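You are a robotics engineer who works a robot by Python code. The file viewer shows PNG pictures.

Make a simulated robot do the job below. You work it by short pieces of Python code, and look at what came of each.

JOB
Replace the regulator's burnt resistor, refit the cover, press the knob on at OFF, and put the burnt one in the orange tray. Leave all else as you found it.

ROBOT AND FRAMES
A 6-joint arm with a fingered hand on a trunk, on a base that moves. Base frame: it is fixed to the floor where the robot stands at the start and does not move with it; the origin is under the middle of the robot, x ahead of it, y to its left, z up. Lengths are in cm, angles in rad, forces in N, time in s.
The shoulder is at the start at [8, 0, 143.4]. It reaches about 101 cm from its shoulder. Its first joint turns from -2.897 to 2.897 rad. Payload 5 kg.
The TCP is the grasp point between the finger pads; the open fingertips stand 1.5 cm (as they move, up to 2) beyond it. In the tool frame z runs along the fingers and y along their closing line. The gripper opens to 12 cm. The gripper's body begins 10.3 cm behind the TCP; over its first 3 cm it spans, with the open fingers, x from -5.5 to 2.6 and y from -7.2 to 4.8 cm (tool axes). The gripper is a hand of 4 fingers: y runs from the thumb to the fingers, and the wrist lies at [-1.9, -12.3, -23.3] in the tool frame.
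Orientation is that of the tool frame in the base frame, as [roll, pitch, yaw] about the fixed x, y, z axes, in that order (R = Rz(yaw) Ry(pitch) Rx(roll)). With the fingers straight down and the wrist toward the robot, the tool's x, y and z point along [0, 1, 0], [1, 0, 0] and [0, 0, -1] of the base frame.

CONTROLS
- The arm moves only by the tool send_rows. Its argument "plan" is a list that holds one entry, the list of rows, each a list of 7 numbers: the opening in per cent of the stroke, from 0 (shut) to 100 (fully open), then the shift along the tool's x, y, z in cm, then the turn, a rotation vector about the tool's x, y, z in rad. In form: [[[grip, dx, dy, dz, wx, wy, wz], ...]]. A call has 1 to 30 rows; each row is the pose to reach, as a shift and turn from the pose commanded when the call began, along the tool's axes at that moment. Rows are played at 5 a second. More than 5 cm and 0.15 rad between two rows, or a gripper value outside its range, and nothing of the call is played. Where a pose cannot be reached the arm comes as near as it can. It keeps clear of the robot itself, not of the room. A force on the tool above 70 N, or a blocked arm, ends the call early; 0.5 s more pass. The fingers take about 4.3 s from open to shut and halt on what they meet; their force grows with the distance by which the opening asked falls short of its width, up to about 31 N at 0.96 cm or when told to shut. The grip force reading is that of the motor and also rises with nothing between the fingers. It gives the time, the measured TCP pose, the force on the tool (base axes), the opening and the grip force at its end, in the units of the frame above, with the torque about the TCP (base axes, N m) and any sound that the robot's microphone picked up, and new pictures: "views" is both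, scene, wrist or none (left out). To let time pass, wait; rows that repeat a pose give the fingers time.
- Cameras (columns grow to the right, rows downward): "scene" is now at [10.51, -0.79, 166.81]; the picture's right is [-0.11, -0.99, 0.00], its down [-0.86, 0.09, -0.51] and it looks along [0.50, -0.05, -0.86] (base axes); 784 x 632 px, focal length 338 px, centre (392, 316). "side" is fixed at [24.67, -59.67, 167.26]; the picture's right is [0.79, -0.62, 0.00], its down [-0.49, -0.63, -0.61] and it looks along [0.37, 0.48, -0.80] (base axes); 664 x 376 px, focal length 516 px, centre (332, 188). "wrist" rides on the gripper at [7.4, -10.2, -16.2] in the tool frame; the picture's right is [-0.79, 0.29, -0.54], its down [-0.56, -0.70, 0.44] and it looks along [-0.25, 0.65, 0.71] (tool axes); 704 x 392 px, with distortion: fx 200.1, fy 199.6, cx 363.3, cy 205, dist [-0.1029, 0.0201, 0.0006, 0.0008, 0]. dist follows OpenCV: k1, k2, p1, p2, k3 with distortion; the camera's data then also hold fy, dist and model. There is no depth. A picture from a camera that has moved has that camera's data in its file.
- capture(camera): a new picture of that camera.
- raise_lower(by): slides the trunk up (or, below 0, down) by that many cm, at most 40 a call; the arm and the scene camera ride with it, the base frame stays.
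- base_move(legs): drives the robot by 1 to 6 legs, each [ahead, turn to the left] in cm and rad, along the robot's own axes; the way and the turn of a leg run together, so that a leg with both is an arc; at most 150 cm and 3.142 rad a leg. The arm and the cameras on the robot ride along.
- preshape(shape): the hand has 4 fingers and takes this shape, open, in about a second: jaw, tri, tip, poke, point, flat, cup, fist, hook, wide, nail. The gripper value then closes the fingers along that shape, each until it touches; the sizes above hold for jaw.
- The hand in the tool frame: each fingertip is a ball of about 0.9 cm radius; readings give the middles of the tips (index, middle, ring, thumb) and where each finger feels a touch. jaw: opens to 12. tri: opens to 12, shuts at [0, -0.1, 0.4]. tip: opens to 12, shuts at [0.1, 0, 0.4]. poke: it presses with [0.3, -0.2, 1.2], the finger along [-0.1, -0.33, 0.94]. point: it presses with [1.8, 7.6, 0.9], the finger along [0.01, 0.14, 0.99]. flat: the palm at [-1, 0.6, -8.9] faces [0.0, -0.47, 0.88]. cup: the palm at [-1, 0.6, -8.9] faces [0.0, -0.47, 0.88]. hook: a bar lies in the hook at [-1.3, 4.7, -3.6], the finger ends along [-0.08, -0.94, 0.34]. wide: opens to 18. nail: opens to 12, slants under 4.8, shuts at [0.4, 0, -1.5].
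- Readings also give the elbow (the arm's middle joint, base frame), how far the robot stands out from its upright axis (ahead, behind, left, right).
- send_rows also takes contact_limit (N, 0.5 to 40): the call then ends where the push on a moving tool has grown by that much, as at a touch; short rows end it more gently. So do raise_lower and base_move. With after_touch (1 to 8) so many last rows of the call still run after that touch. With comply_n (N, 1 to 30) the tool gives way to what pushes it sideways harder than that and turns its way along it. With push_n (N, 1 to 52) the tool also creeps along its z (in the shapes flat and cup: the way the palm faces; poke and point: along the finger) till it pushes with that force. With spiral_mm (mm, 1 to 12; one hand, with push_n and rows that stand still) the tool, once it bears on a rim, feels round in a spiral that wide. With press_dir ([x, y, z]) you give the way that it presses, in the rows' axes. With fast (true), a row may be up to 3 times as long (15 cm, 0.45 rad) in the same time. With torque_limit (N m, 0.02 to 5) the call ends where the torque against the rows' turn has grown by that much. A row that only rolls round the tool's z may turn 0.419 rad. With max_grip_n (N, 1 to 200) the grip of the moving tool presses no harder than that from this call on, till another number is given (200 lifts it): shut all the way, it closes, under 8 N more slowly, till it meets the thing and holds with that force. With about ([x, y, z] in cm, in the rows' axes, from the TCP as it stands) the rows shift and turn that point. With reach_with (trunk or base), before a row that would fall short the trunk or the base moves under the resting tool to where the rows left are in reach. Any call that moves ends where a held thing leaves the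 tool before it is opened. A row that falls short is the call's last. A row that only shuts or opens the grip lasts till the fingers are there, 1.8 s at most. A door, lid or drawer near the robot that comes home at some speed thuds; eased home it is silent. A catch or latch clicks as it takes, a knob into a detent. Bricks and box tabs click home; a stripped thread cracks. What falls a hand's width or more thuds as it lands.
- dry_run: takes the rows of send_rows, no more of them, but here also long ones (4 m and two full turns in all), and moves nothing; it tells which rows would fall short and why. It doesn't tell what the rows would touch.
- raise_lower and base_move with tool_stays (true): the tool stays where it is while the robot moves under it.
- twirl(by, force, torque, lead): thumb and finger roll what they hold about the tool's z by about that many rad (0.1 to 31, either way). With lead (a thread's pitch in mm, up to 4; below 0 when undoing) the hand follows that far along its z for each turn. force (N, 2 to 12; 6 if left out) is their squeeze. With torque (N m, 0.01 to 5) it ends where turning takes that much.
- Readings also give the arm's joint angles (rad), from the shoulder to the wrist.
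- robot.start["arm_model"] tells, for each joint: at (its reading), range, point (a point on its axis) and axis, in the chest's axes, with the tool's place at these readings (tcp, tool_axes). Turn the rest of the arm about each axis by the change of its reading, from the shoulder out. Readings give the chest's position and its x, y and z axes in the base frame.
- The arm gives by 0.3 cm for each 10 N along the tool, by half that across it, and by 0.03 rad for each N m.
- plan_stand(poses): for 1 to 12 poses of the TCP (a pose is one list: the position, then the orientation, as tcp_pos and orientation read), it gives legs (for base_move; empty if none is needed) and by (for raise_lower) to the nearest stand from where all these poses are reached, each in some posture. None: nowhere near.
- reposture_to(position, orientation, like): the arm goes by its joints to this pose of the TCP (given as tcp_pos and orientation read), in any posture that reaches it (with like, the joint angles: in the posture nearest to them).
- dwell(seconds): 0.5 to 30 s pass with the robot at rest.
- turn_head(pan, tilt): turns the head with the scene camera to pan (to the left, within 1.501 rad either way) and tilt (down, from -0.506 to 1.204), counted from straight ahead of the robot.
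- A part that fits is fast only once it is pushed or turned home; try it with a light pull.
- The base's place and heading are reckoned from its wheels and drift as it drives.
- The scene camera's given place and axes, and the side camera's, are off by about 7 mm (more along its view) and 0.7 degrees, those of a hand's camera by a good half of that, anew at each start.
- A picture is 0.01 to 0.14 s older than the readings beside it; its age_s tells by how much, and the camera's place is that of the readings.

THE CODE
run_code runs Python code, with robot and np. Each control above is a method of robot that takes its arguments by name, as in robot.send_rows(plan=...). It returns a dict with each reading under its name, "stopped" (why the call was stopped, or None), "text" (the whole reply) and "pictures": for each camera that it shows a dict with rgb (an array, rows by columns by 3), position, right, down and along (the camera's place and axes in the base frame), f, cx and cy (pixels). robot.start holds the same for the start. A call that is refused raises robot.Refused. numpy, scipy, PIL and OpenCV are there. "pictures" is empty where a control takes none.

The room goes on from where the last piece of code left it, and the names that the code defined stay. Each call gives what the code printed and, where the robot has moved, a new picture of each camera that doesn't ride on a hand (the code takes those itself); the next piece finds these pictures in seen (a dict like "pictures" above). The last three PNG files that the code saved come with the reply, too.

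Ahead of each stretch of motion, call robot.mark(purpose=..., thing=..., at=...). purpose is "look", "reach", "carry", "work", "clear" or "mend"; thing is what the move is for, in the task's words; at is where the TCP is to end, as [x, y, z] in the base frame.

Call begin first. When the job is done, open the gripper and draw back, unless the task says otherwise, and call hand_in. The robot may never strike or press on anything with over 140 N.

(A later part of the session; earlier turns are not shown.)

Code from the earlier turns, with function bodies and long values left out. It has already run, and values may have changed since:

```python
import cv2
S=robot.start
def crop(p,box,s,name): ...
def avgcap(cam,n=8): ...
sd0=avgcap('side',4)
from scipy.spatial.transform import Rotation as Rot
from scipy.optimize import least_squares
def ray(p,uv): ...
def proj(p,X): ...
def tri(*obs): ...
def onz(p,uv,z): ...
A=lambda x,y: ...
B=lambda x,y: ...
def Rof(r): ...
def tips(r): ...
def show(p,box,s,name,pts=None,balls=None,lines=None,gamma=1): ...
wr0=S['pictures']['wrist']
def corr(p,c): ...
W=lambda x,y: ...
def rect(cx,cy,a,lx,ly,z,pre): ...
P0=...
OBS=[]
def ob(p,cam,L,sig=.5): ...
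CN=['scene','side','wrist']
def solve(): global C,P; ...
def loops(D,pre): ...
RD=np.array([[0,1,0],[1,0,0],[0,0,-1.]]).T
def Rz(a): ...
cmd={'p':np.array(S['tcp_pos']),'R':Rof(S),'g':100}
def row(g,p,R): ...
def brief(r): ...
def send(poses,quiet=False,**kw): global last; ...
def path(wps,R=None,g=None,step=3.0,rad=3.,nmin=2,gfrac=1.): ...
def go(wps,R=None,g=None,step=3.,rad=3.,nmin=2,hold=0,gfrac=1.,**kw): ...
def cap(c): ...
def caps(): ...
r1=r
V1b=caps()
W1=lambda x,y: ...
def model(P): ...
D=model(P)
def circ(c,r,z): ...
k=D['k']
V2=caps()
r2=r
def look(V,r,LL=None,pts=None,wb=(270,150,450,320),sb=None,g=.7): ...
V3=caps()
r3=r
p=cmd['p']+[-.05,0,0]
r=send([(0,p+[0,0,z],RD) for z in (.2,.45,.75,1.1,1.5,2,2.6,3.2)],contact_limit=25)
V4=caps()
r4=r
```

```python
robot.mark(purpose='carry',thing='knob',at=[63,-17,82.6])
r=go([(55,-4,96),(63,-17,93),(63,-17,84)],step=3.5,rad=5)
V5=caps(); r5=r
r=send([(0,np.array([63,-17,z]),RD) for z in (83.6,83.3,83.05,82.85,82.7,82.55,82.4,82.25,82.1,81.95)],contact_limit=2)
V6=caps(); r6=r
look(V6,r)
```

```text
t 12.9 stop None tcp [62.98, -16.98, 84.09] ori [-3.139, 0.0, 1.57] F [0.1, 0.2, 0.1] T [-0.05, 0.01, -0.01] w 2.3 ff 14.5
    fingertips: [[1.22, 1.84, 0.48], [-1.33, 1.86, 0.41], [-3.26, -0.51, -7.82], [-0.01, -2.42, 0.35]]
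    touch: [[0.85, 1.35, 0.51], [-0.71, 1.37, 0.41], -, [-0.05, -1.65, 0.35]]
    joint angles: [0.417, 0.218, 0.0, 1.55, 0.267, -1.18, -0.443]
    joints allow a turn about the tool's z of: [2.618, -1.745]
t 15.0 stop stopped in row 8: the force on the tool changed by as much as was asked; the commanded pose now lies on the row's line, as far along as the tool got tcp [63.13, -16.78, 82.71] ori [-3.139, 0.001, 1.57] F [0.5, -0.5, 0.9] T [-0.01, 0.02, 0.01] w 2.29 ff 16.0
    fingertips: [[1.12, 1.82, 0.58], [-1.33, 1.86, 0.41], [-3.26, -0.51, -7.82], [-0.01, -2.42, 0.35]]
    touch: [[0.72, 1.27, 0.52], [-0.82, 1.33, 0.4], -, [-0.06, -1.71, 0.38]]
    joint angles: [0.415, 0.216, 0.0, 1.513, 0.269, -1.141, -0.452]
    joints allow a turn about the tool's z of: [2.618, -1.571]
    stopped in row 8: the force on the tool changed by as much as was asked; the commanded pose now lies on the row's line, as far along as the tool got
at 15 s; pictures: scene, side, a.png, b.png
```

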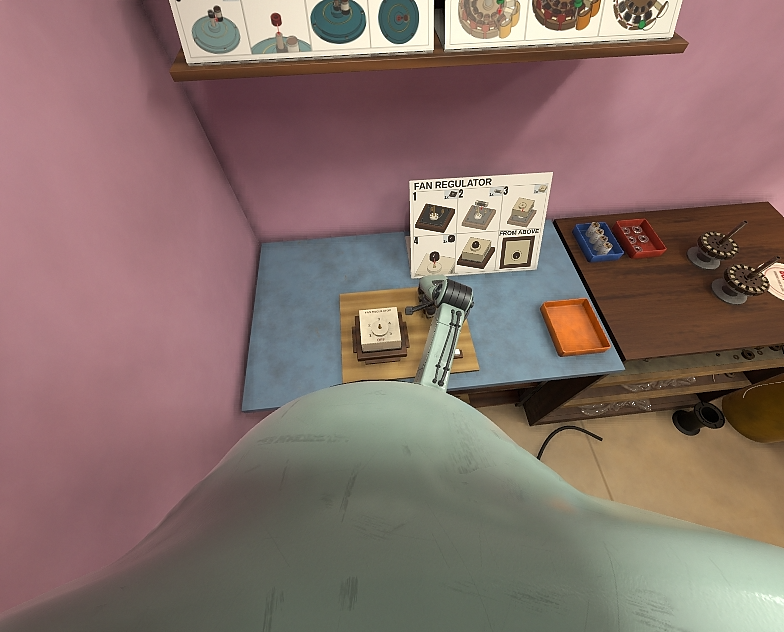

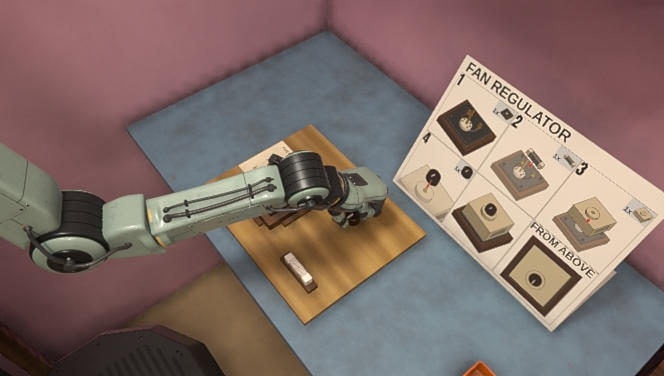

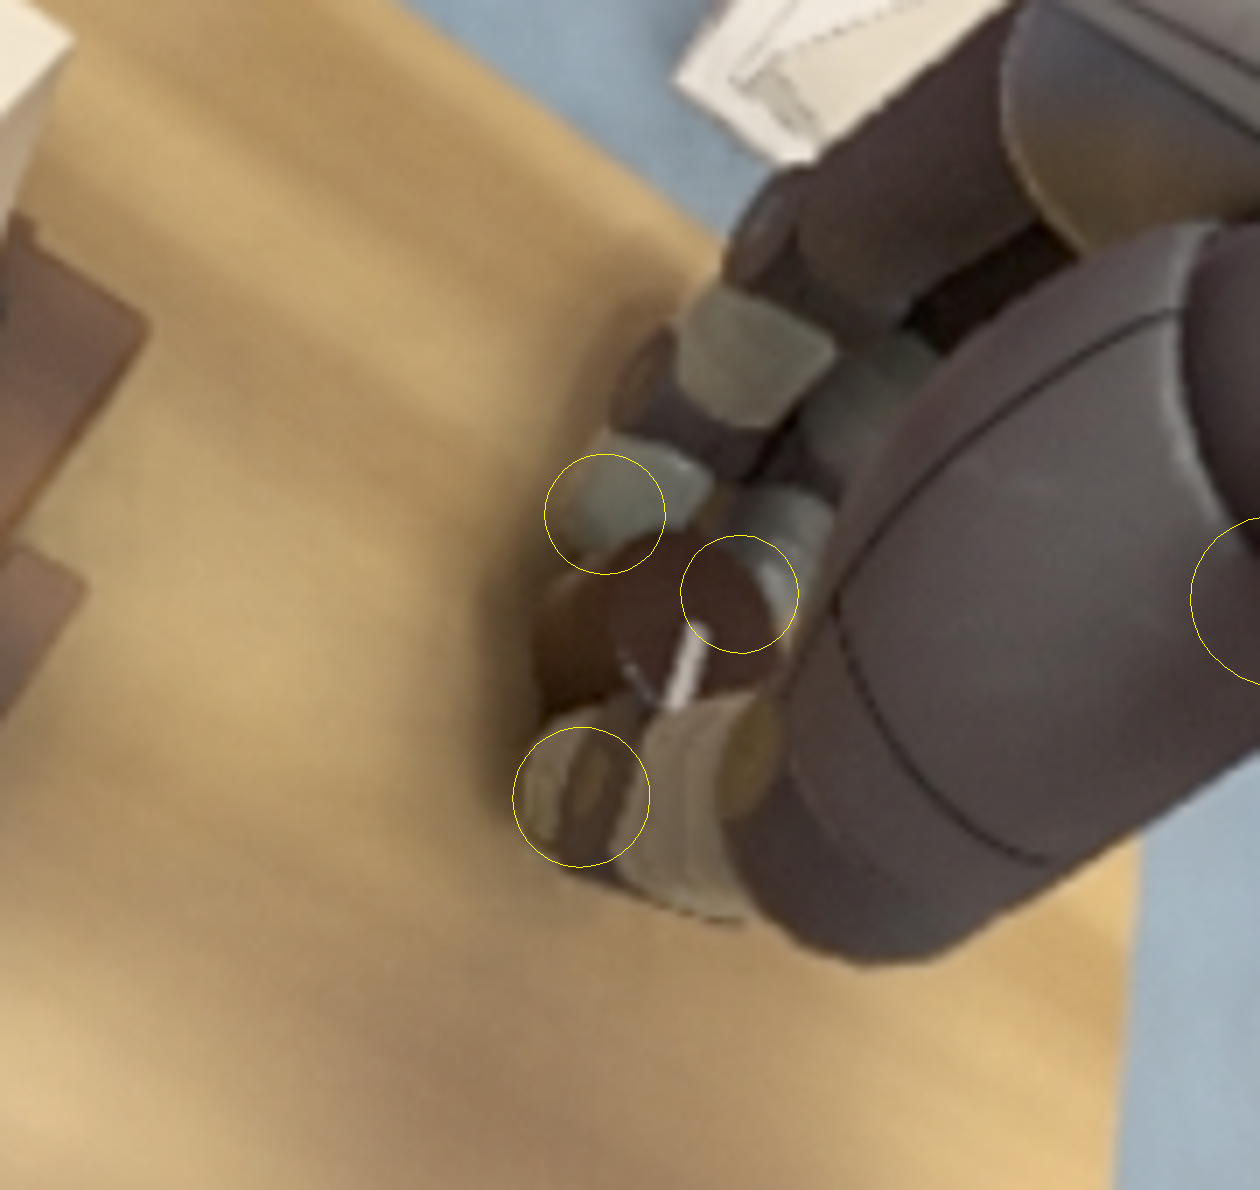

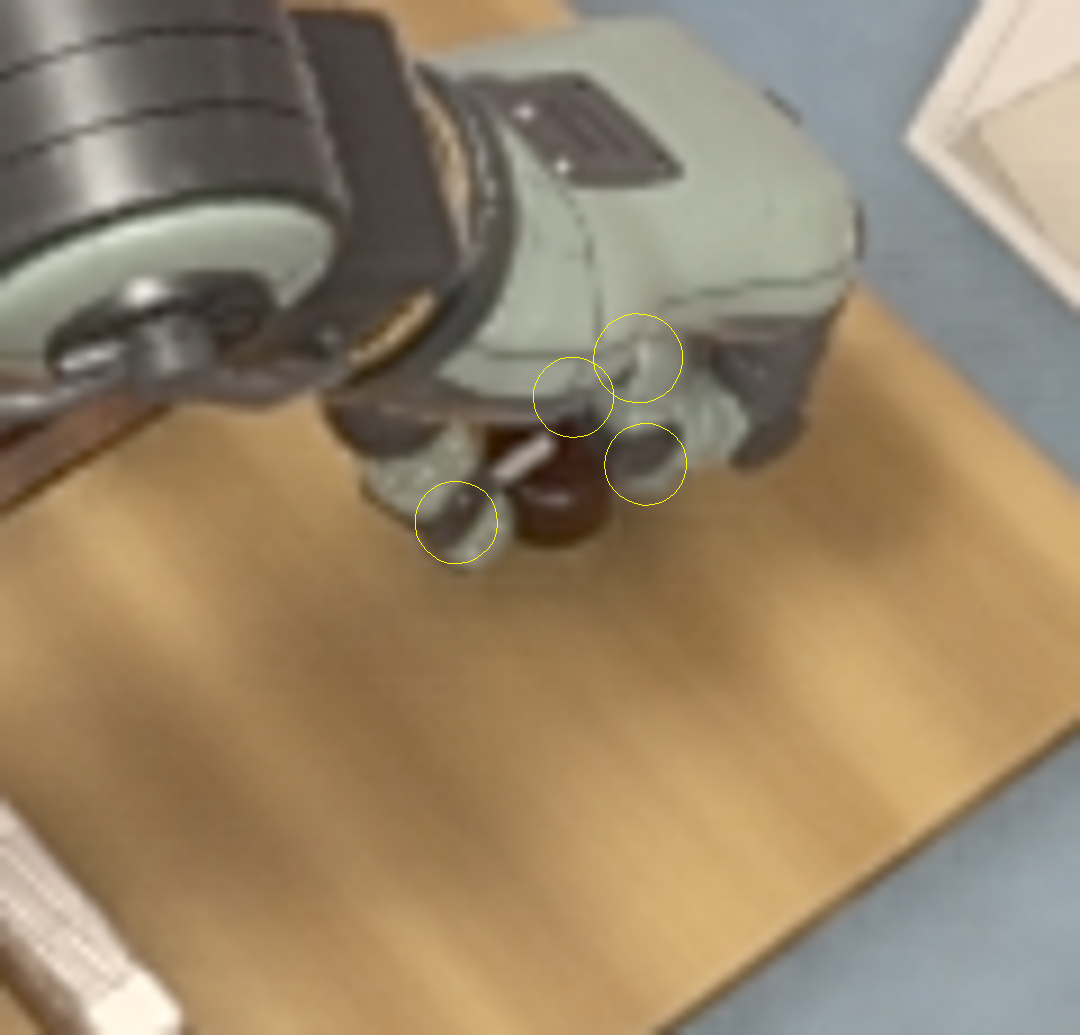

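```python
for V,r in [({'wrist':wr0},S),(V1b,r1),(V2,r2),(V3,r3),(V4,r4),(V5,r5),(V6,r6)]:
    w=V['wrist']; print(r['tcp_pos'],w['position'],Rof(r).T@(w['position']-r['tcp_pos']),np.round(Rof(r).T@w['along']*100,2))
KP=np.array([63,-17,82.7]); cmd.update(p=KP.copy(),R=RD)
robot.mark(purpose='clear',thing='knob',at=[63,-17,88])
r=send([(24,KP,RD),(30,KP+[0,0,.05],RD),(38,KP+[0,0,.15],RD),(42,KP+[0,0,.4],RD)])
V7=caps(); r7=r
print(r['gripper_width'])
if r['gripper_width']>3.6:
    robot.mark(purpose='reach',thing='cover',at=[55.5,-1.9,87.2])
    r=go([(63,-17,95),(55.5,-1.9,96),(55.5,-1.9,92)],g=100,step=3.,rad=6,gfrac=.85)
    V8=caps(); r8=r
    look(V8,r,loops(D,'cp'),wb=(250,140,450,340))
```

```text
[34.35, 26.91, 94.79] [ 24.25  34.32 111.23] [  7.39 -10.13 -16.43] [-25.17  65.36  71.37]
[53.8, -1.81, 95.3] [ 43.84   5.67 111.43] [  7.47 -10.01 -16.1 ] [-25.04  65.48  71.32]
[54.02, -1.72, 91.15] [ 44.     5.76 107.39] [  7.46 -10.05 -16.23] [-24.97  65.37  71.43]
[54.12, -1.76, 91.17] [ 44.06   5.66 107.32] [  7.4  -10.06 -16.16] [-25.03  65.37  71.41]
[54.07, -1.92, 94.57] [ 43.95   5.49 110.7 ] [  7.39 -10.15 -16.12] [-24.99  65.49  71.31]
[62.98, -16.98, 84.09] [ 52.87  -9.67 100.22] [  7.3  -10.16 -16.1 ] [-25.08  65.37  71.39]
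[63.13, -16.78, 82.71] [53.04 -9.61 98.94] [  7.15 -10.14 -16.21] [-24.99  65.43  71.39]
t 17.2 stop None tcp [62.99, -16.92, 83.23] ori [-3.14, 0.001, 1.57] F [0.3, -0.3, -1.2] T [0.01, 0.0, 0.01] w 4.92 ff 0.1
    fingertips: [[1.17, 3.4, 0.52], [-1.1, 3.42, 0.48], [-3.31, -1.01, -6.58], [-0.08, -3.55, 0.24]]
    joint angles: [0.415, 0.216, 0.0, 1.525, 0.269, -1.152, -0.45]
    joints allow a turn about the tool's z of: [2.618, -1.571]
4.92
t 20.2 stop None tcp [55.45, -1.79, 92.04] ori [-3.139, 0.001, 1.57] F [-0.4, -0.4, 1.1] T [0.01, -0.01, -0.01] w 11.35 ff 0.1
    fingertips: [[1.07, 6.86, 0.41], [-1.15, 6.86, 0.49], [-3.31, -1.01, -6.58], [0.08, -6.88, 0.18]]
    joint angles: [0.105, -0.005, 0.0, 2.07, 0.065, -1.422, -0.094]
    joints allow a turn about the tool's z of: [1.396, -1.396]
at 20 s; pictures: scene, side, a.png, b.png
```

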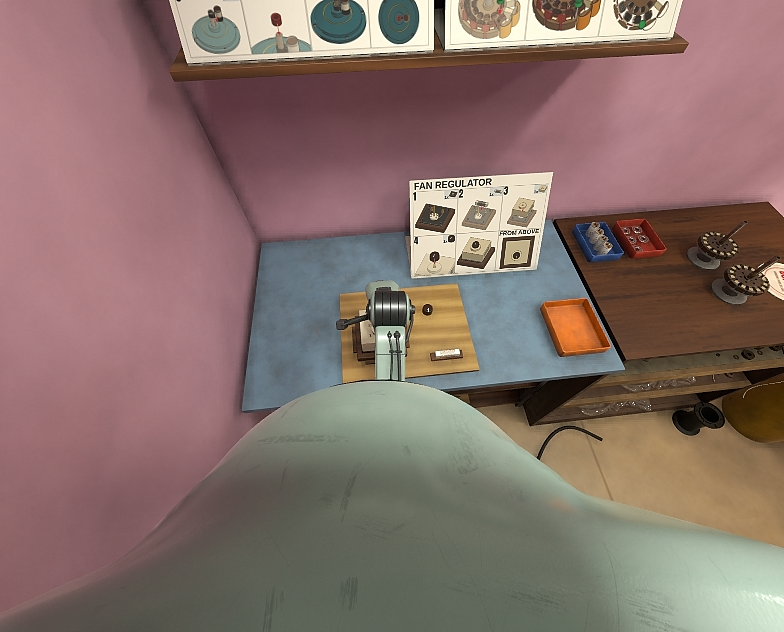

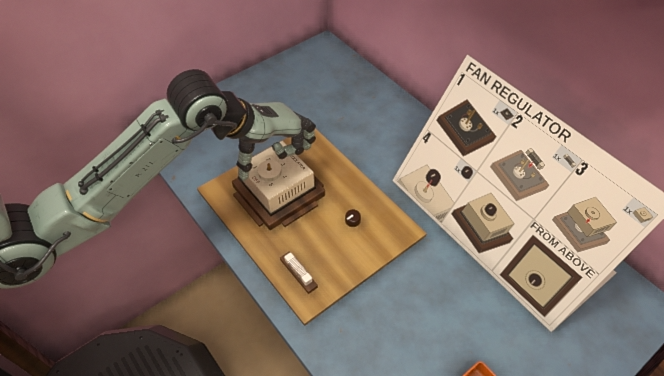

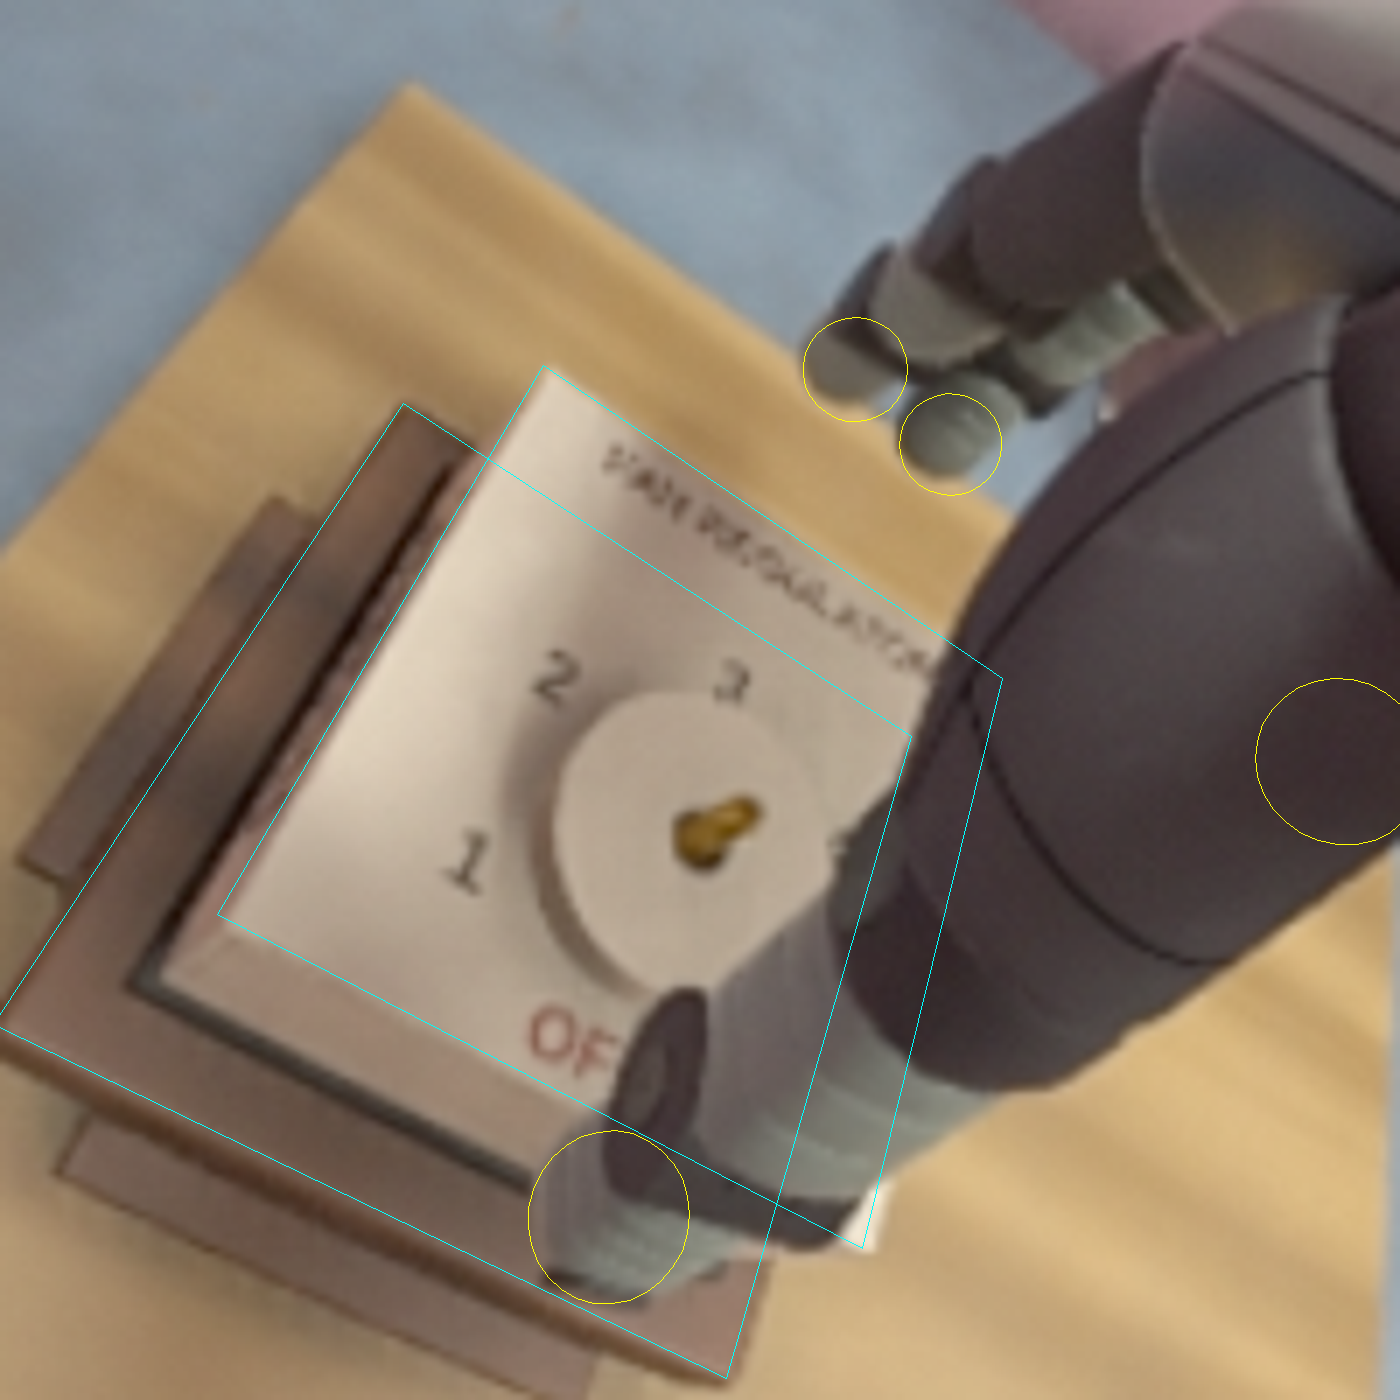

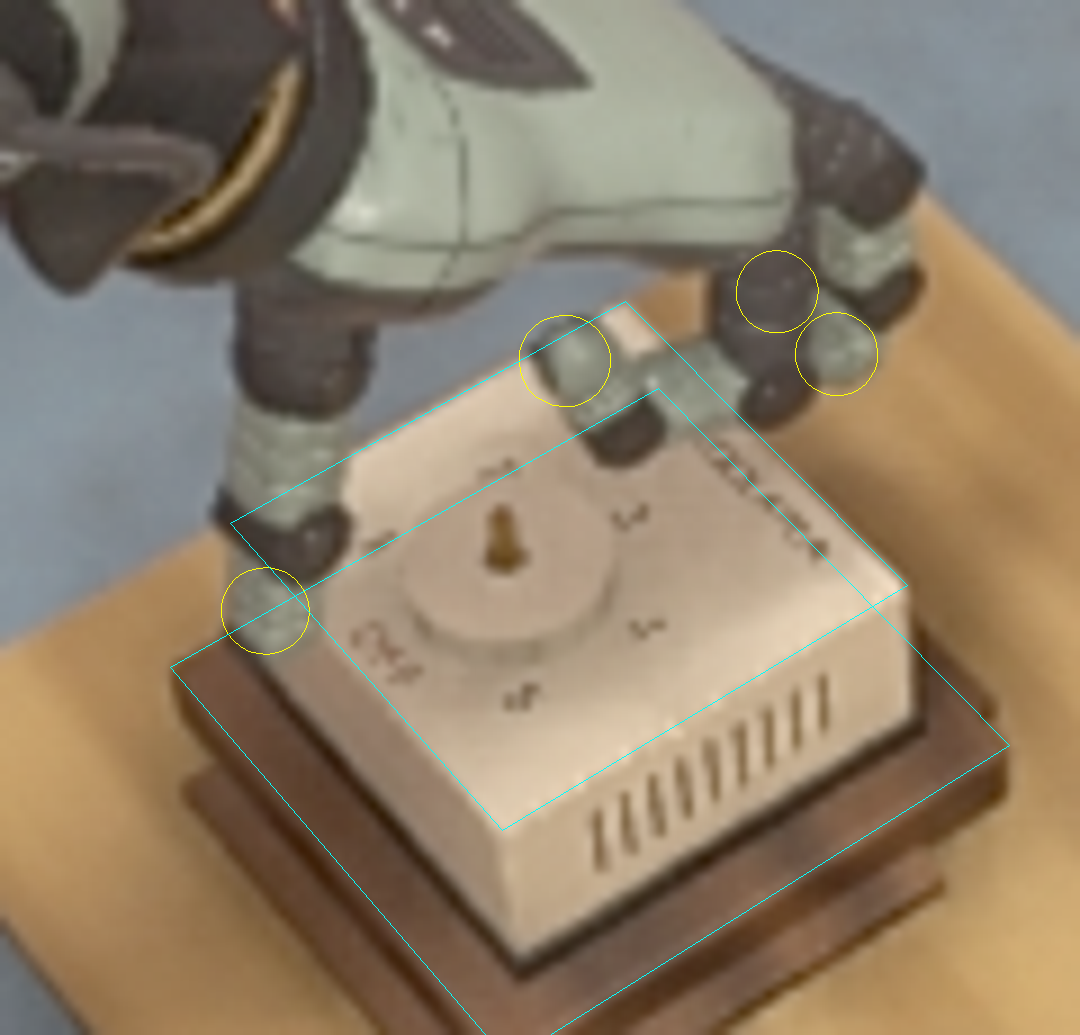

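```python
COFF=np.array([7.37,-10.14,-16.19])
_M=[Rof(r).T@np.c_[V['wrist']['right'],V['wrist']['down'],V['wrist']['along']] for V,r in [(V1b,r1),(V2,r2),(V3,r3),(V4,r4),(V5,r5),(V6,r6),(V7,r7),(V8,r8)]]
CROT=Rot.from_matrix(_M).mean().as_matrix()
def tp(V):
    w=V['wrist']; R=np.c_[w['right'],w['down'],w['along']]@CROT.T; return w['position']-R@COFF,R
for V in (V1b,V2,V3,V4,V5,V6,V7,V8): print(tp(V)[0],np.degrees(Rot.from_matrix(tp(V)[1]@RD.T).as_rotvec()))
W2=lambda x,y:(270+x/7,150+y/7)
ob(V2['wrist'],'wrist',[('cFL',W2(464,225)),('cNL',W2(163,744)),('cNR',W2(791,1085)),('k',W2(699,634)),('pFL',W2(307,272))],.4)
ob(V4['wrist'],'wrist',[('bFL',W2(259,38))],.4)
ob(V8['wrist'],'wrist',[('bFL',(250+411/7,140+79/7))],.4)
EXTRA={'bz':(81.3,.08),'kx':(54.0,.08),'ky':(-1.76,.08)}
def solve():
    global C,P
    ks=list(P0)
    def f(x):
        Cc={n:x[6*i:6*i+6] for i,n in enumerate(CN)}; Pp=dict(zip(ks,x[18:])); D=model(Pp); res=[]; cache={}
        for p,cam,k,uv,sig in OBS:
            if id(p) not in cache: cache[id(p)]=corr(p,Cc[cam])
            res+=list((proj(cache[id(p)],D[k] if isinstance(k,str) else k)-uv)/sig)
        for n in CN:
            s=.55 if n=='wrist' else 1
            res+=list(Cc[n][:3]/(.009*s))+list(Cc[n][3:]/(np.array([.5,.5,1.2])*s))
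        res+=list((x[18:]-np.array([P0[k] for k in ks]))/20)
        res+=[(Pp[k]-v)/e for k,(v,e) in EXTRA.items()]
        return np.array(res)
    s=least_squares(f,np.r_[np.zeros(18),[P0[k] for k in ks]],loss='soft_l1')
    C={n:s.x[6*i:6*i+6] for i,n in enumerate(CN)}; P=dict(zip(ks,s.x[18:]))
    for n in CN: print(n,np.degrees(C[n][:3]),C[n][3:])
    print({k:round(float(v),3) for (k,v) in P.items()})
    rr=f(s.x)
    for i,o in enumerate(OBS):
        if np.abs(rr[2*i:2*i+2]).max()>1.5: print(o[1],o[2],rr[2*i:2*i+2]*o[4])
solve(); D=model(P)
def shift(a,b,box):
    g=lambda p:cv2.cvtColor(p['rgb'],cv2.COLOR_RGB2GRAY).astype(np.float32)[box[1]:box[3],box[0]:box[2]]
    M=np.eye(2,3,dtype=np.float32); cc,M=cv2.findTransformECC(g(a),g(b),M,cv2.MOTION_TRANSLATION,(3,100,1e-6),None,1); return M[:,2],round(cc,3)
print(shift(sd0,V8['side'],(255,185,300,215)),shift(sd0,V8['side'],(275,245,325,300)))
```

```text
[53.94 -1.72 95.22] [-0.03  0.12 -0.05]
[54.09 -1.62 91.18] [-0.    0.13 -0.08]
[54.19 -1.74 91.14] [-0.09  0.02 -0.03]
[54.07 -1.9  94.51] [-0.03  0.03 -0.07]
[ 62.94 -17.06  84.  ] [-0.01  0.18 -0.1 ]
[ 63.13 -17.    82.73] [-0.05  0.16 -0.05]
[ 63.09 -16.93  83.12] [-0.08  0.05 -0.02]
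[55.49 -1.79 92.04] [-0.06  0.14  0.04]
scene [ 0.42 -0.35 -0.54] [ 0.1  -0.85 -2.07]
side [-0.27 -0.01 -0.28] [-0.32 -0.47  0.31]
wrist [ 0.16 -0.14 -0.25] [-0.11  0.64  0.22]
{'bx': 57.505, 'by': -9.271, 'ba': 0.011, 'blx': 29.56, 'bly': 37.638, 'bz': 81.293, 'cx': 55.471, 'cy': -1.778, 'ca': 0.014, 'clx': 10.551, 'cly': 10.561, 'cz': 88.809, 'czb': 84.228, 'pl': 13.669, 'pz': 83.315, 'tx': 68.797, 'ty': -16.172, 'ta': 0.013, 'tlx': 59.699, 'tly': 105.787, 'tz': 79.673, 'kx': 54.033, 'ky': -1.767, 'kz': 91.951, 'q1x': 91.5, 'q1y': -13.633, 'q1z': 106.46}
side bFR [ 0.05 -0.99]
wrist pNR [-0.25  0.84]
wrist pFL [0.99 0.15]
(array([0.21, 0.4 ], dtype=float32), 0.949) (array([-0.01, -0.01], dtype=float32), 0.999)
at 20 s; pictures: none, as the robot has not moved
```

```python
RC=Rz(.012)@RD
CG=np.array([55.45,-1.95,87.3])
r=go([CG],R=RC,step=1.5,contact_limit=4)
if not r['stopped']:
    V9=caps()
    r=send([(90,CG,RC),(0,CG,RC),(0,CG,RC)],max_grip_n=20)
V10=caps(); r10=r; print(tp(V10)[0])
look(V10,r,loops(D,'cp'),wb=(255,130,455,350))
```

```text
t 22.6 stop None tcp [55.36, -1.88, 87.4] ori [3.141, -0.001, 1.58] F [-0.2, -1.1, 0.7] T [0.02, -0.05, 0.02] w 11.47 ff 0.0
    fingertips: [[1.07, 6.88, 0.43], [-1.15, 6.86, 0.49], [-3.31, -1.01, -6.58], [0.02, -7.02, 0.22]]
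    touch: [[1.25, 5.21, -1.48], -, -, -]
    joint angles: [0.11, -0.042, 0.0, 1.963, 0.075, -1.281, -0.117]
    joints allow a turn about the tool's z of: [1.745, -1.745]
t 24.2 stop None tcp [55.38, -1.92, 87.35] ori [3.141, -0.001, 1.578] F [-1.9, 0.4, 1.9] T [-0.01, -0.03, -0.1] w 10.78 ff 17.3
    mean force: [-1.26, 0.02, 1.29]
    fingertips: [[1.08, 6.52, 0.48], [-1.11, 6.09, 0.4], [-3.34, -0.63, -7.55], [0.08, -6.07, 0.44]]
    touch: [[1.26, 5.36, -1.53], [-1.13, 5.34, 0.46], -, [0.04, -5.23, -1.04]]
    joint angles: [0.11, -0.044, 0.0, 1.967, 0.075, -1.279, -0.115]
    joints allow a turn about the tool's z of: [1.745, -1.745]
[55.44 -1.86 87.2 ]
at 24 s; pictures: scene, side, a.png, b.png
```

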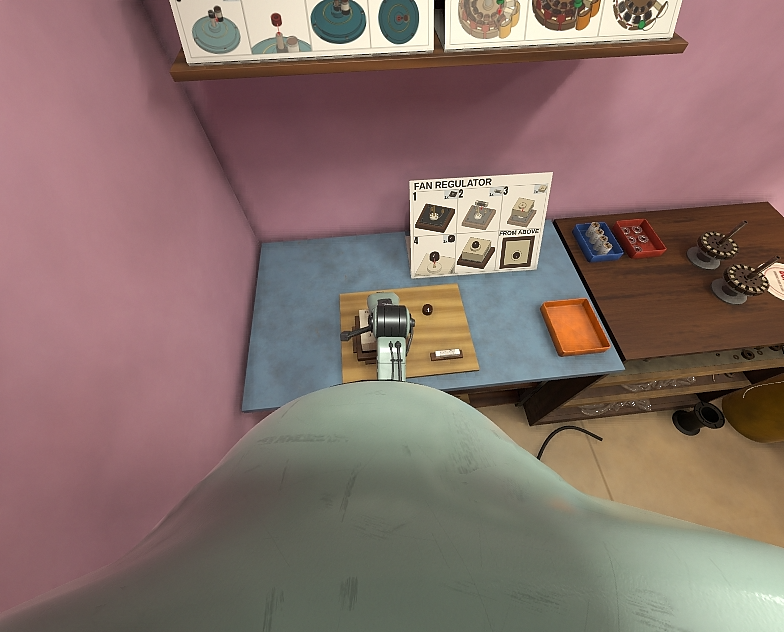

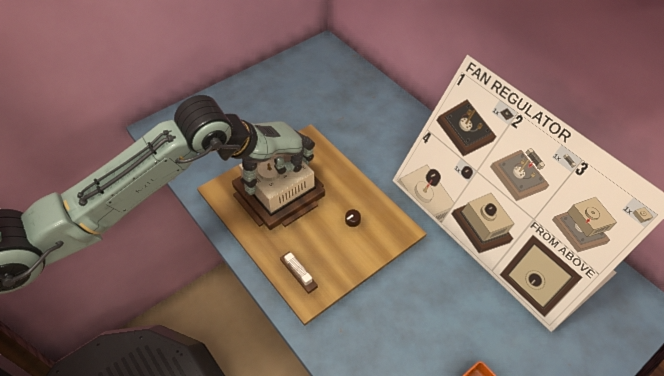

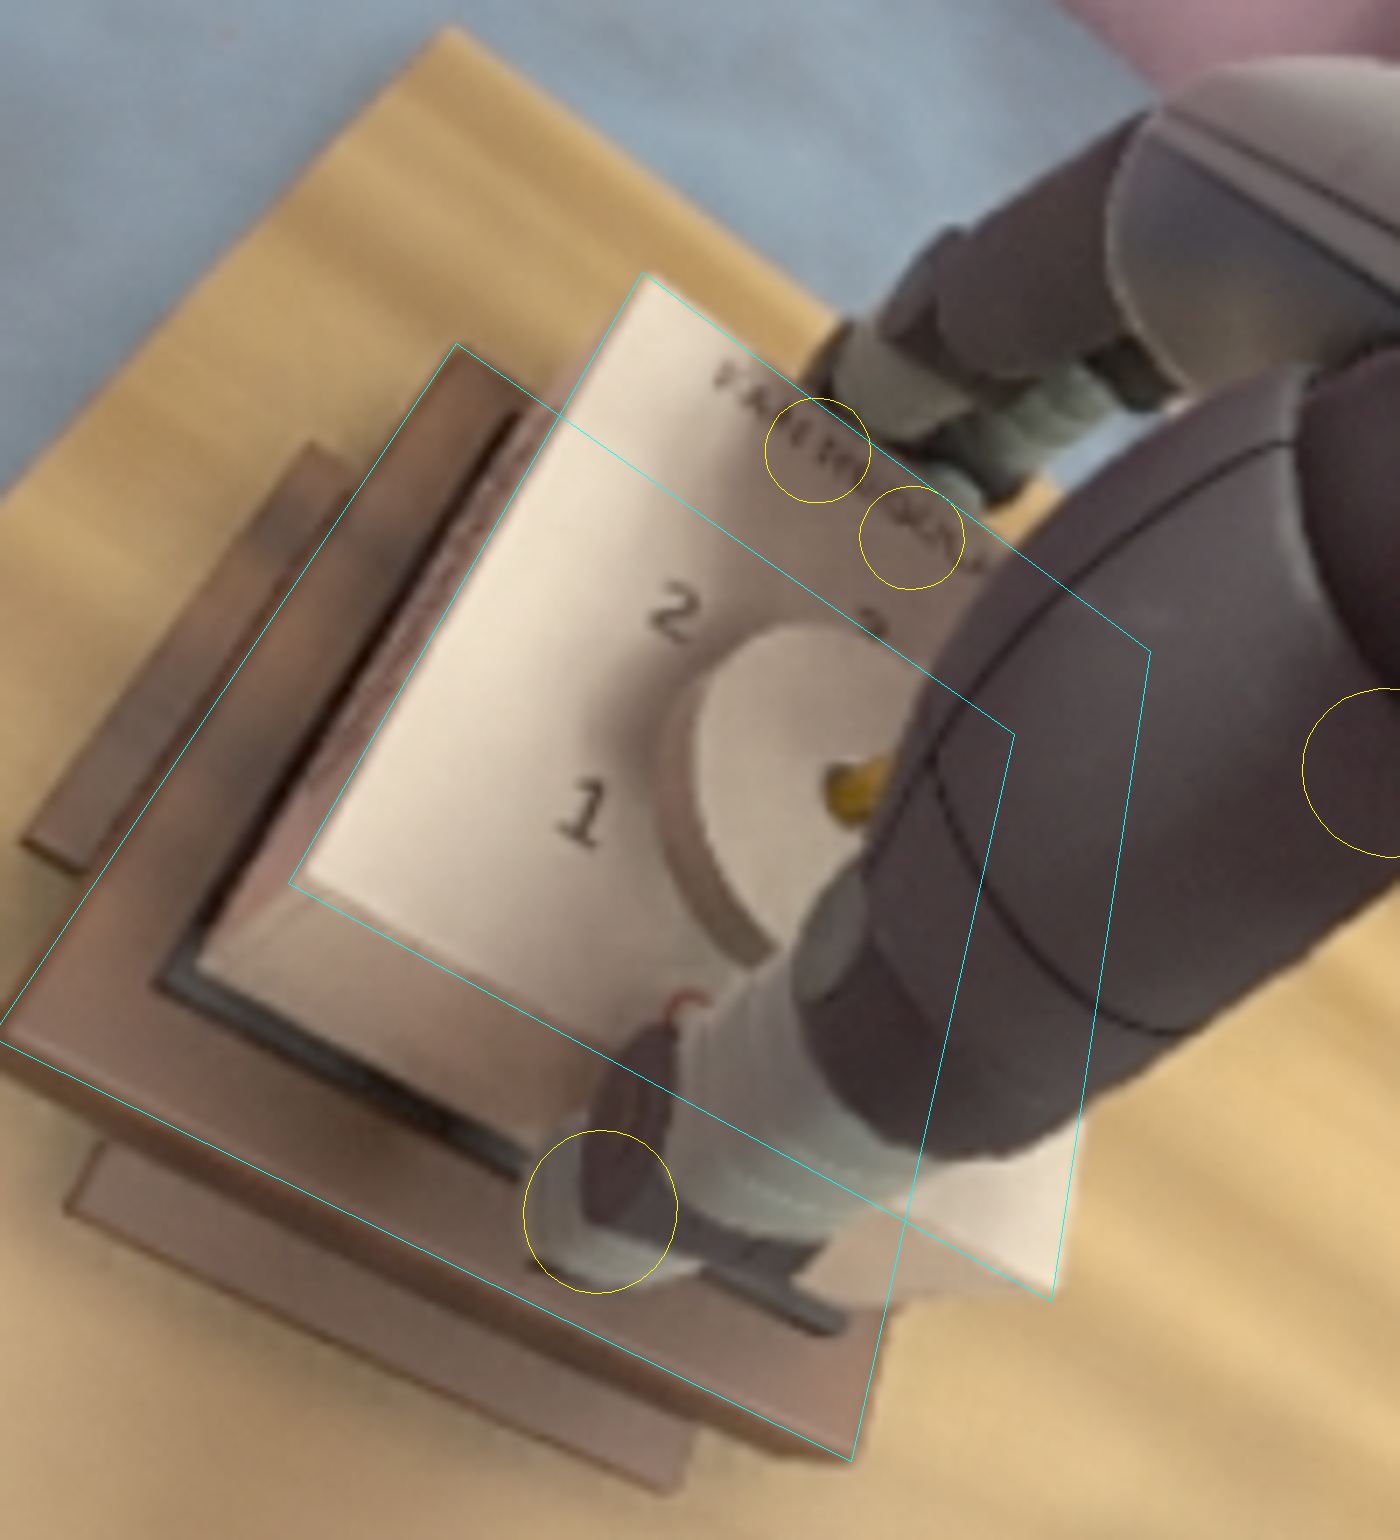

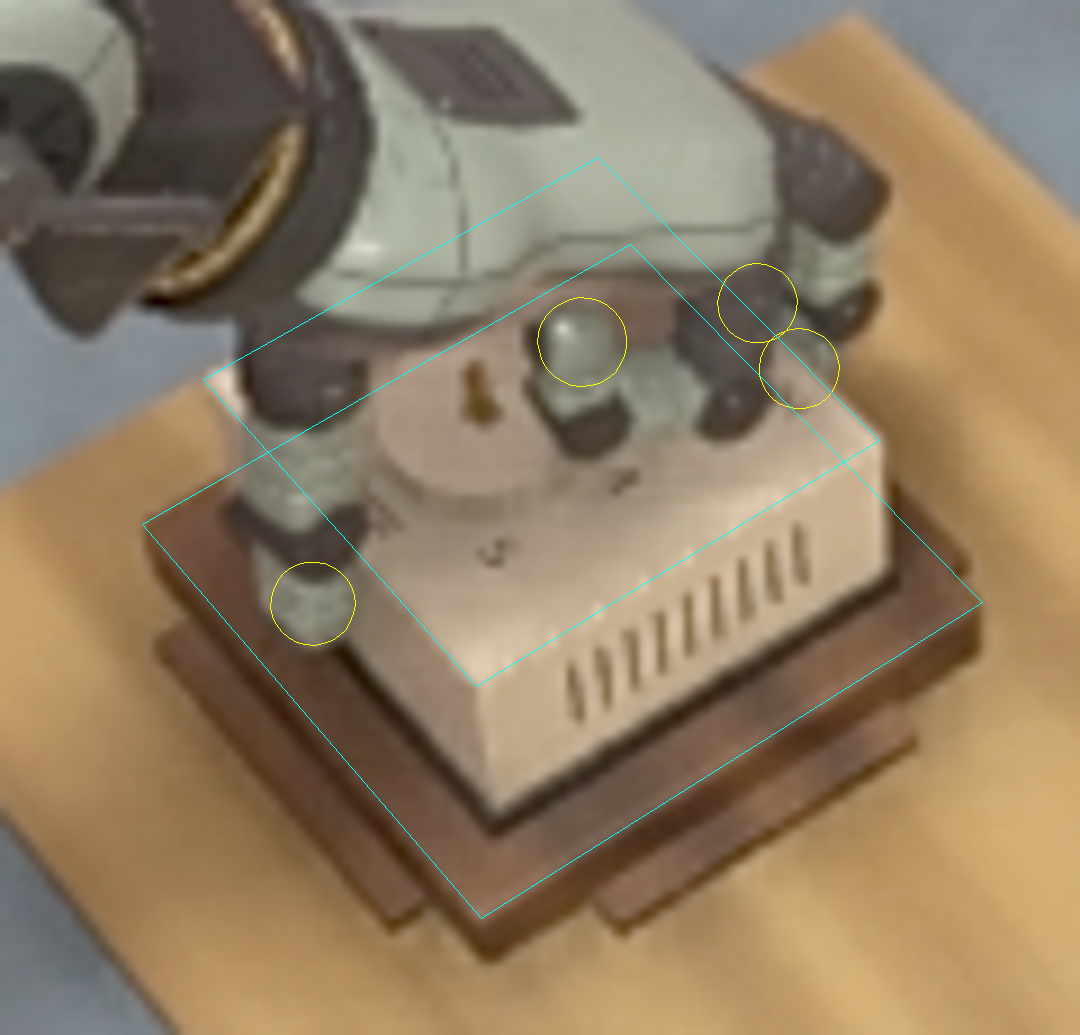

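```python
robot.mark(purpose='work',thing='cover',at=[55.45,-1.95,96.3])
r=send([(0,CG+[0,0.05,z],RC) for z in (.2,.45,.75,1.1,1.5,2,2.6,3.2)],contact_limit=25)
V11=caps(); r11=r; print(tp(V11)[0])
look(V11,r,loops(D,'p'),wb=(255,130,455,350))
```

```text
t 26.4 stop None tcp [55.58, -1.82, 90.62] ori [3.141, -0.001, 1.58] F [1.1, -0.9, -0.4] T [0.03, 0.02, 0.05] w 10.84 ff 19.5
    fingertips: [[1.08, 6.52, 0.48], [-1.07, 6.07, 0.57], [-3.29, -0.52, -7.73], [-0.15, -5.97, 0.4]]
    touch: [[1.19, 5.32, -1.32], [-1.12, 5.44, 0.52], -, [-0.02, -5.25, -0.85]]
    joint angles: [0.11, -0.019, 0.0, 2.039, 0.072, -1.379, -0.108]
    joints allow a turn about the tool's z of: [1.571, -1.571]
[55.54 -1.92 90.57]
at 26 s; pictures: scene, side, a.png, b.png
```

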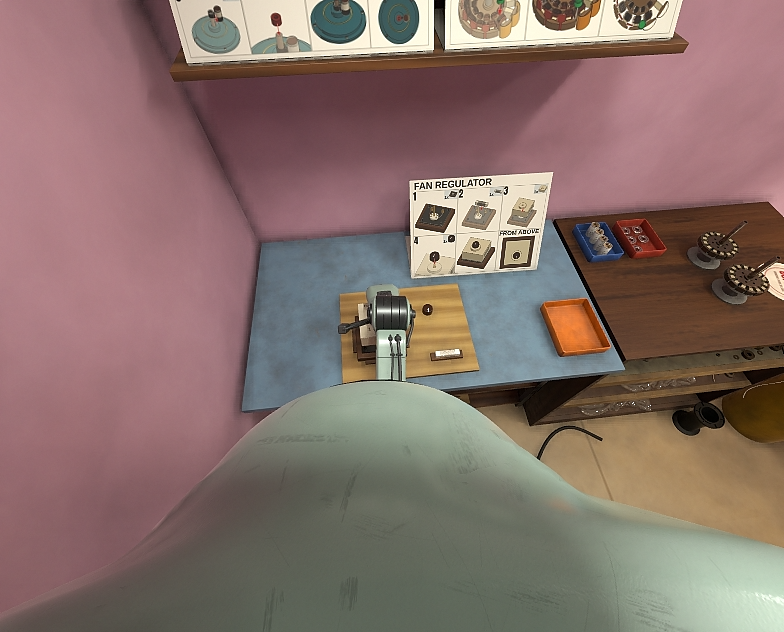

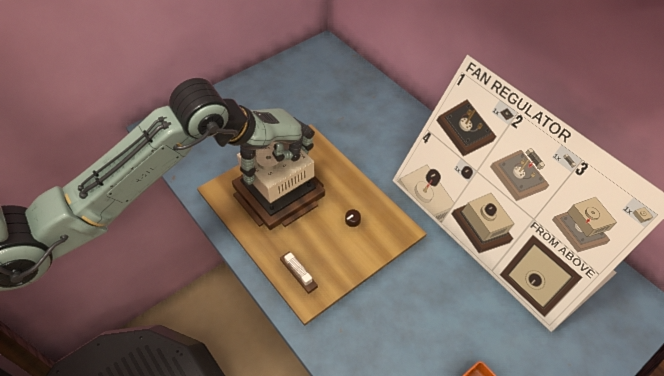

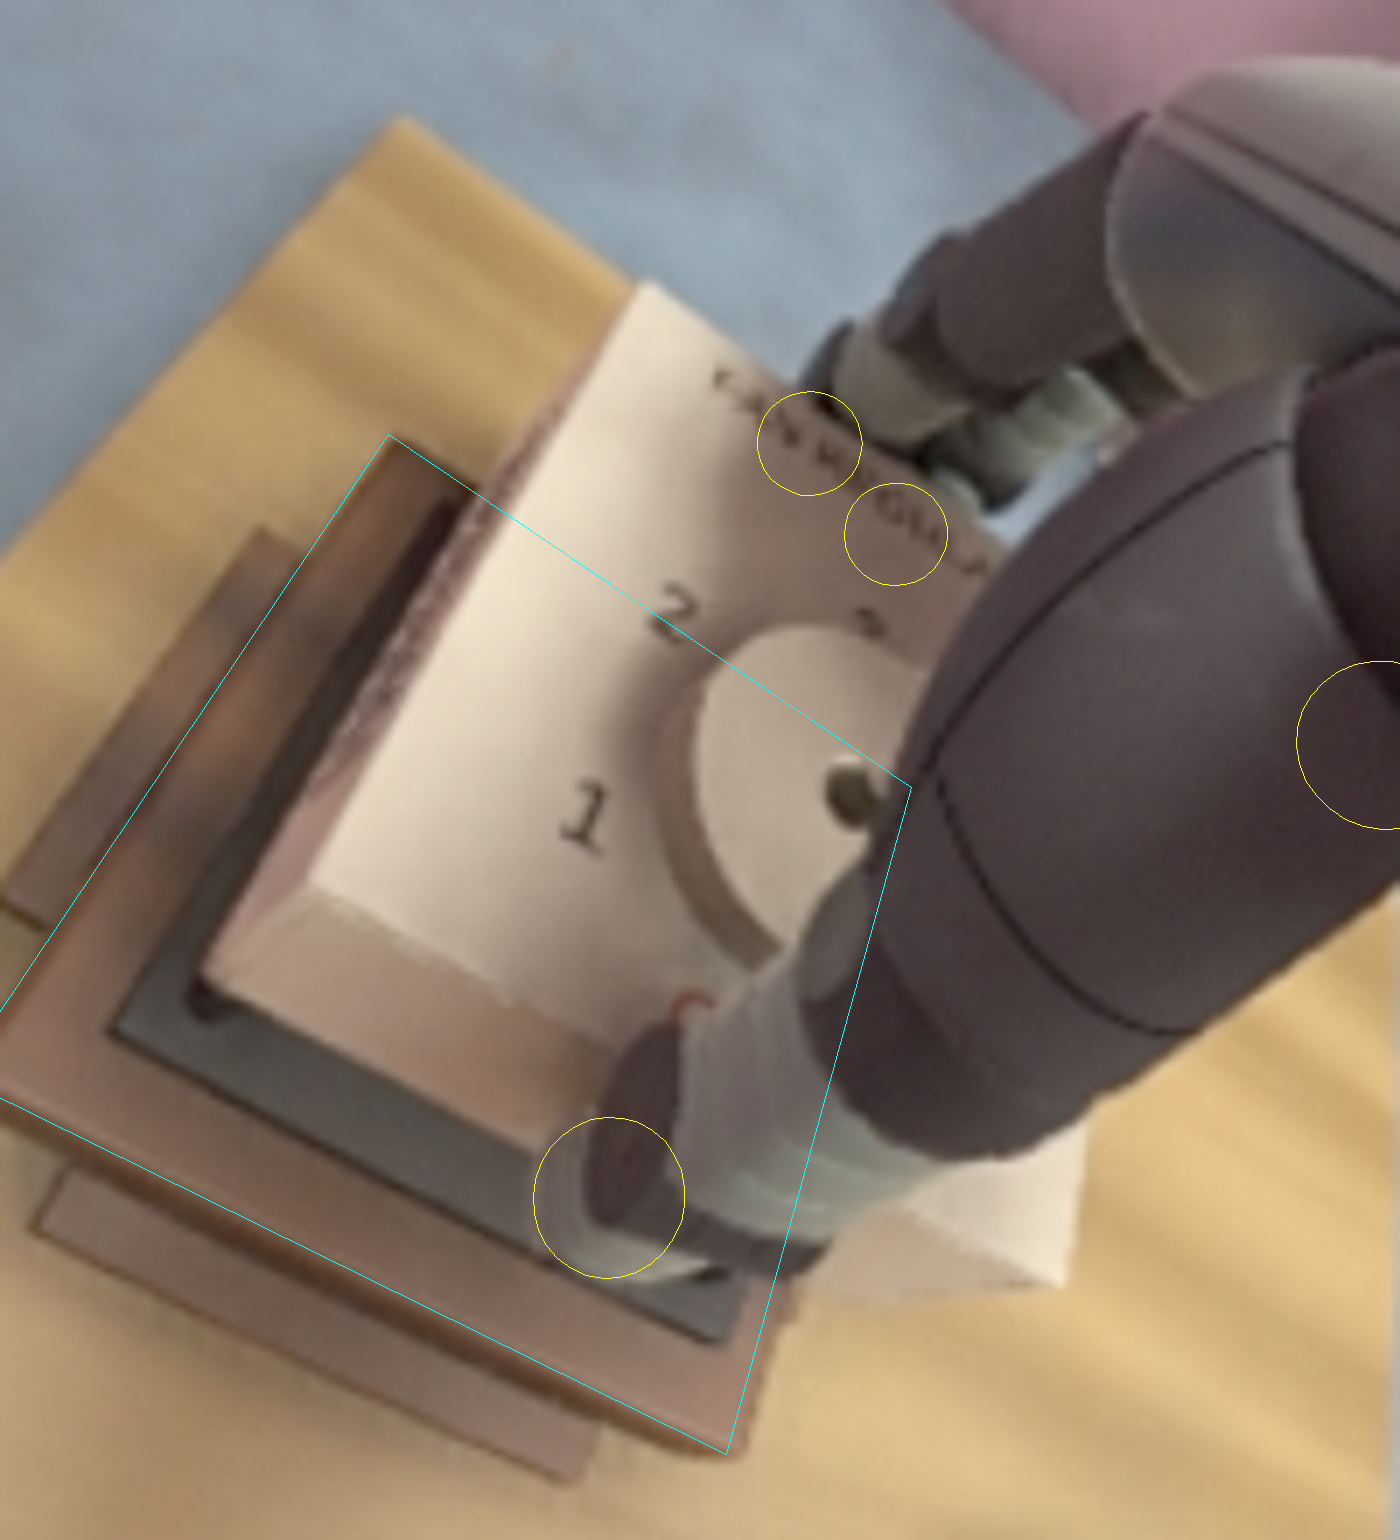

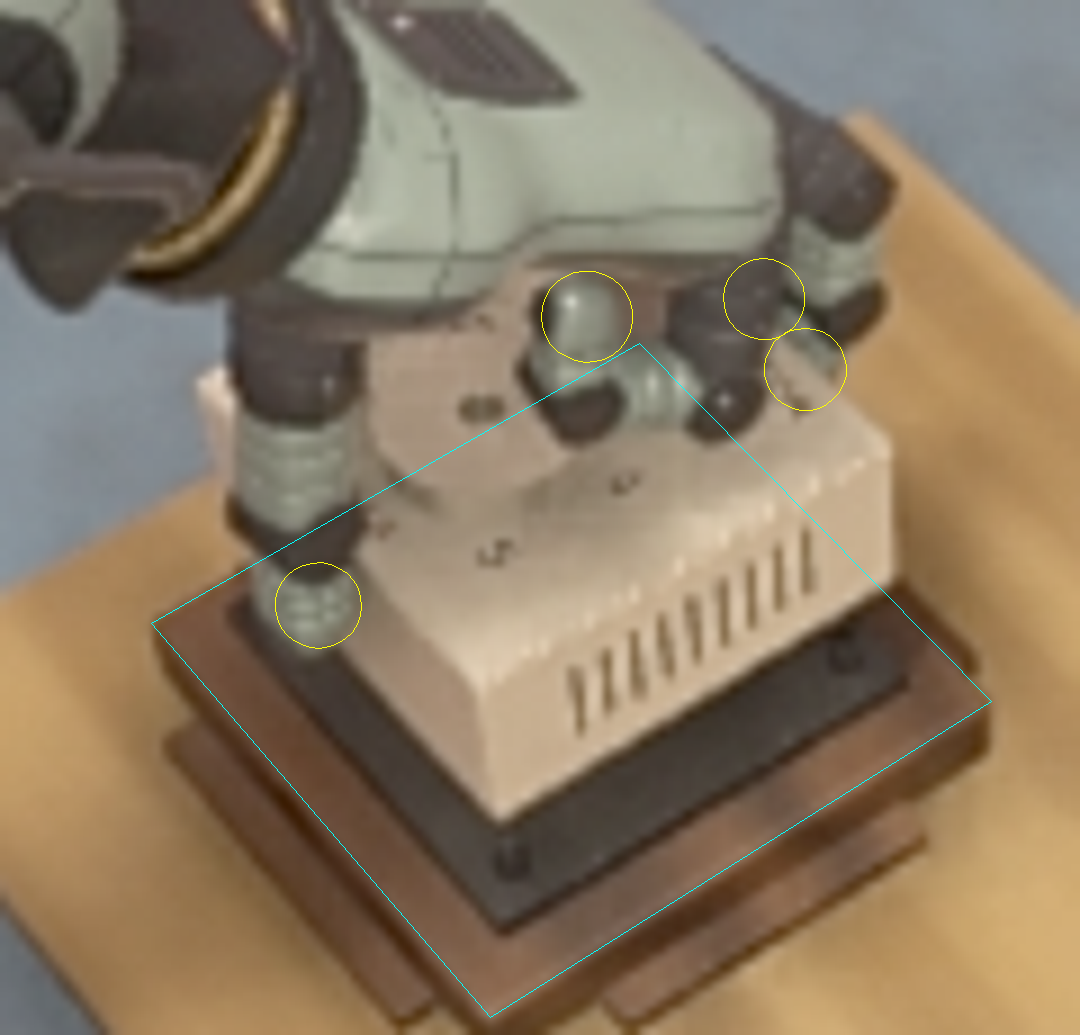

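```python
robot.mark(purpose='carry',thing='cover',at=[55.4,17.5,83.2])
r=go([(55.45,-1.9,99),(55.4,17.5,99),(55.4,17.5,84.8)],step=3.,rad=3.5)
V12=caps()
r=send([(0,np.array([55.4,17.5,z]),RC) for z in np.arange(84.5,82.2,-.22)],contact_limit=2.5)
V13=caps(); r13=r; print(tp(V13)[0])
look(V13,r,None,wb=(255,130,455,350))
show(corr(V13['side'],C['side']),(225,140,335,240),11,'b.png',gamma=.7)
show(corr(V13['scene'],C['scene']),(345,300,420,370),15,'c.png',gamma=.7)
```

```text
t 30.4 stop None tcp [55.4, 17.6, 84.88] ori [-3.14, -0.006, 1.586] F [0.9, 0.7, -0.5] T [0.03, -0.04, -0.01] w 10.92 ff 19.6
    fingertips: [[1.12, 6.77, 0.33], [-1.07, 6.07, 0.57], [-3.29, -0.52, -7.73], [-0.03, -5.91, 0.45]]
    touch: [[1.25, 5.48, -1.34], [-1.06, 5.45, 0.53], -, [0.0, -5.13, -0.78]]
    joint angles: [-0.414, 0.019, 0.0, 1.822, -0.244, -1.243, 0.407]
    joints allow a turn about the tool's z of: [1.571, -2.443]
t 32.7 stop stopped in row 9: the force on the tool changed by as much as was asked; the commanded pose now lies on the row's line, as far along as the tool got tcp [55.49, 17.65, 83.43] ori [3.14, -0.005, 1.584] F [0.7, 1.2, -0.3] T [0.04, -0.13, -0.02] w 10.94 ff 20.4
    fingertips: [[1.03, 6.58, 0.52], [-1.16, 6.01, 0.61], [-3.29, -0.52, -7.73], [-0.04, -6.07, 0.37]]
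    touch: [[1.15, 5.28, -1.23], [-1.15, 5.28, 0.58], -, [0.05, -5.32, -1.02]]
    joint angles: [-0.412, 0.012, 0.0, 1.785, -0.248, -1.197, 0.417]
    joints allow a turn about the tool's z of: [1.571, -2.793]
    stopped in row 9: the force on the tool changed by as much as was asked; the commanded pose now lies on the row's line, as far along as the tool got
[55.38 17.63 83.34]
at 33 s; pictures: scene, side, a.png, b.png, c.png
```

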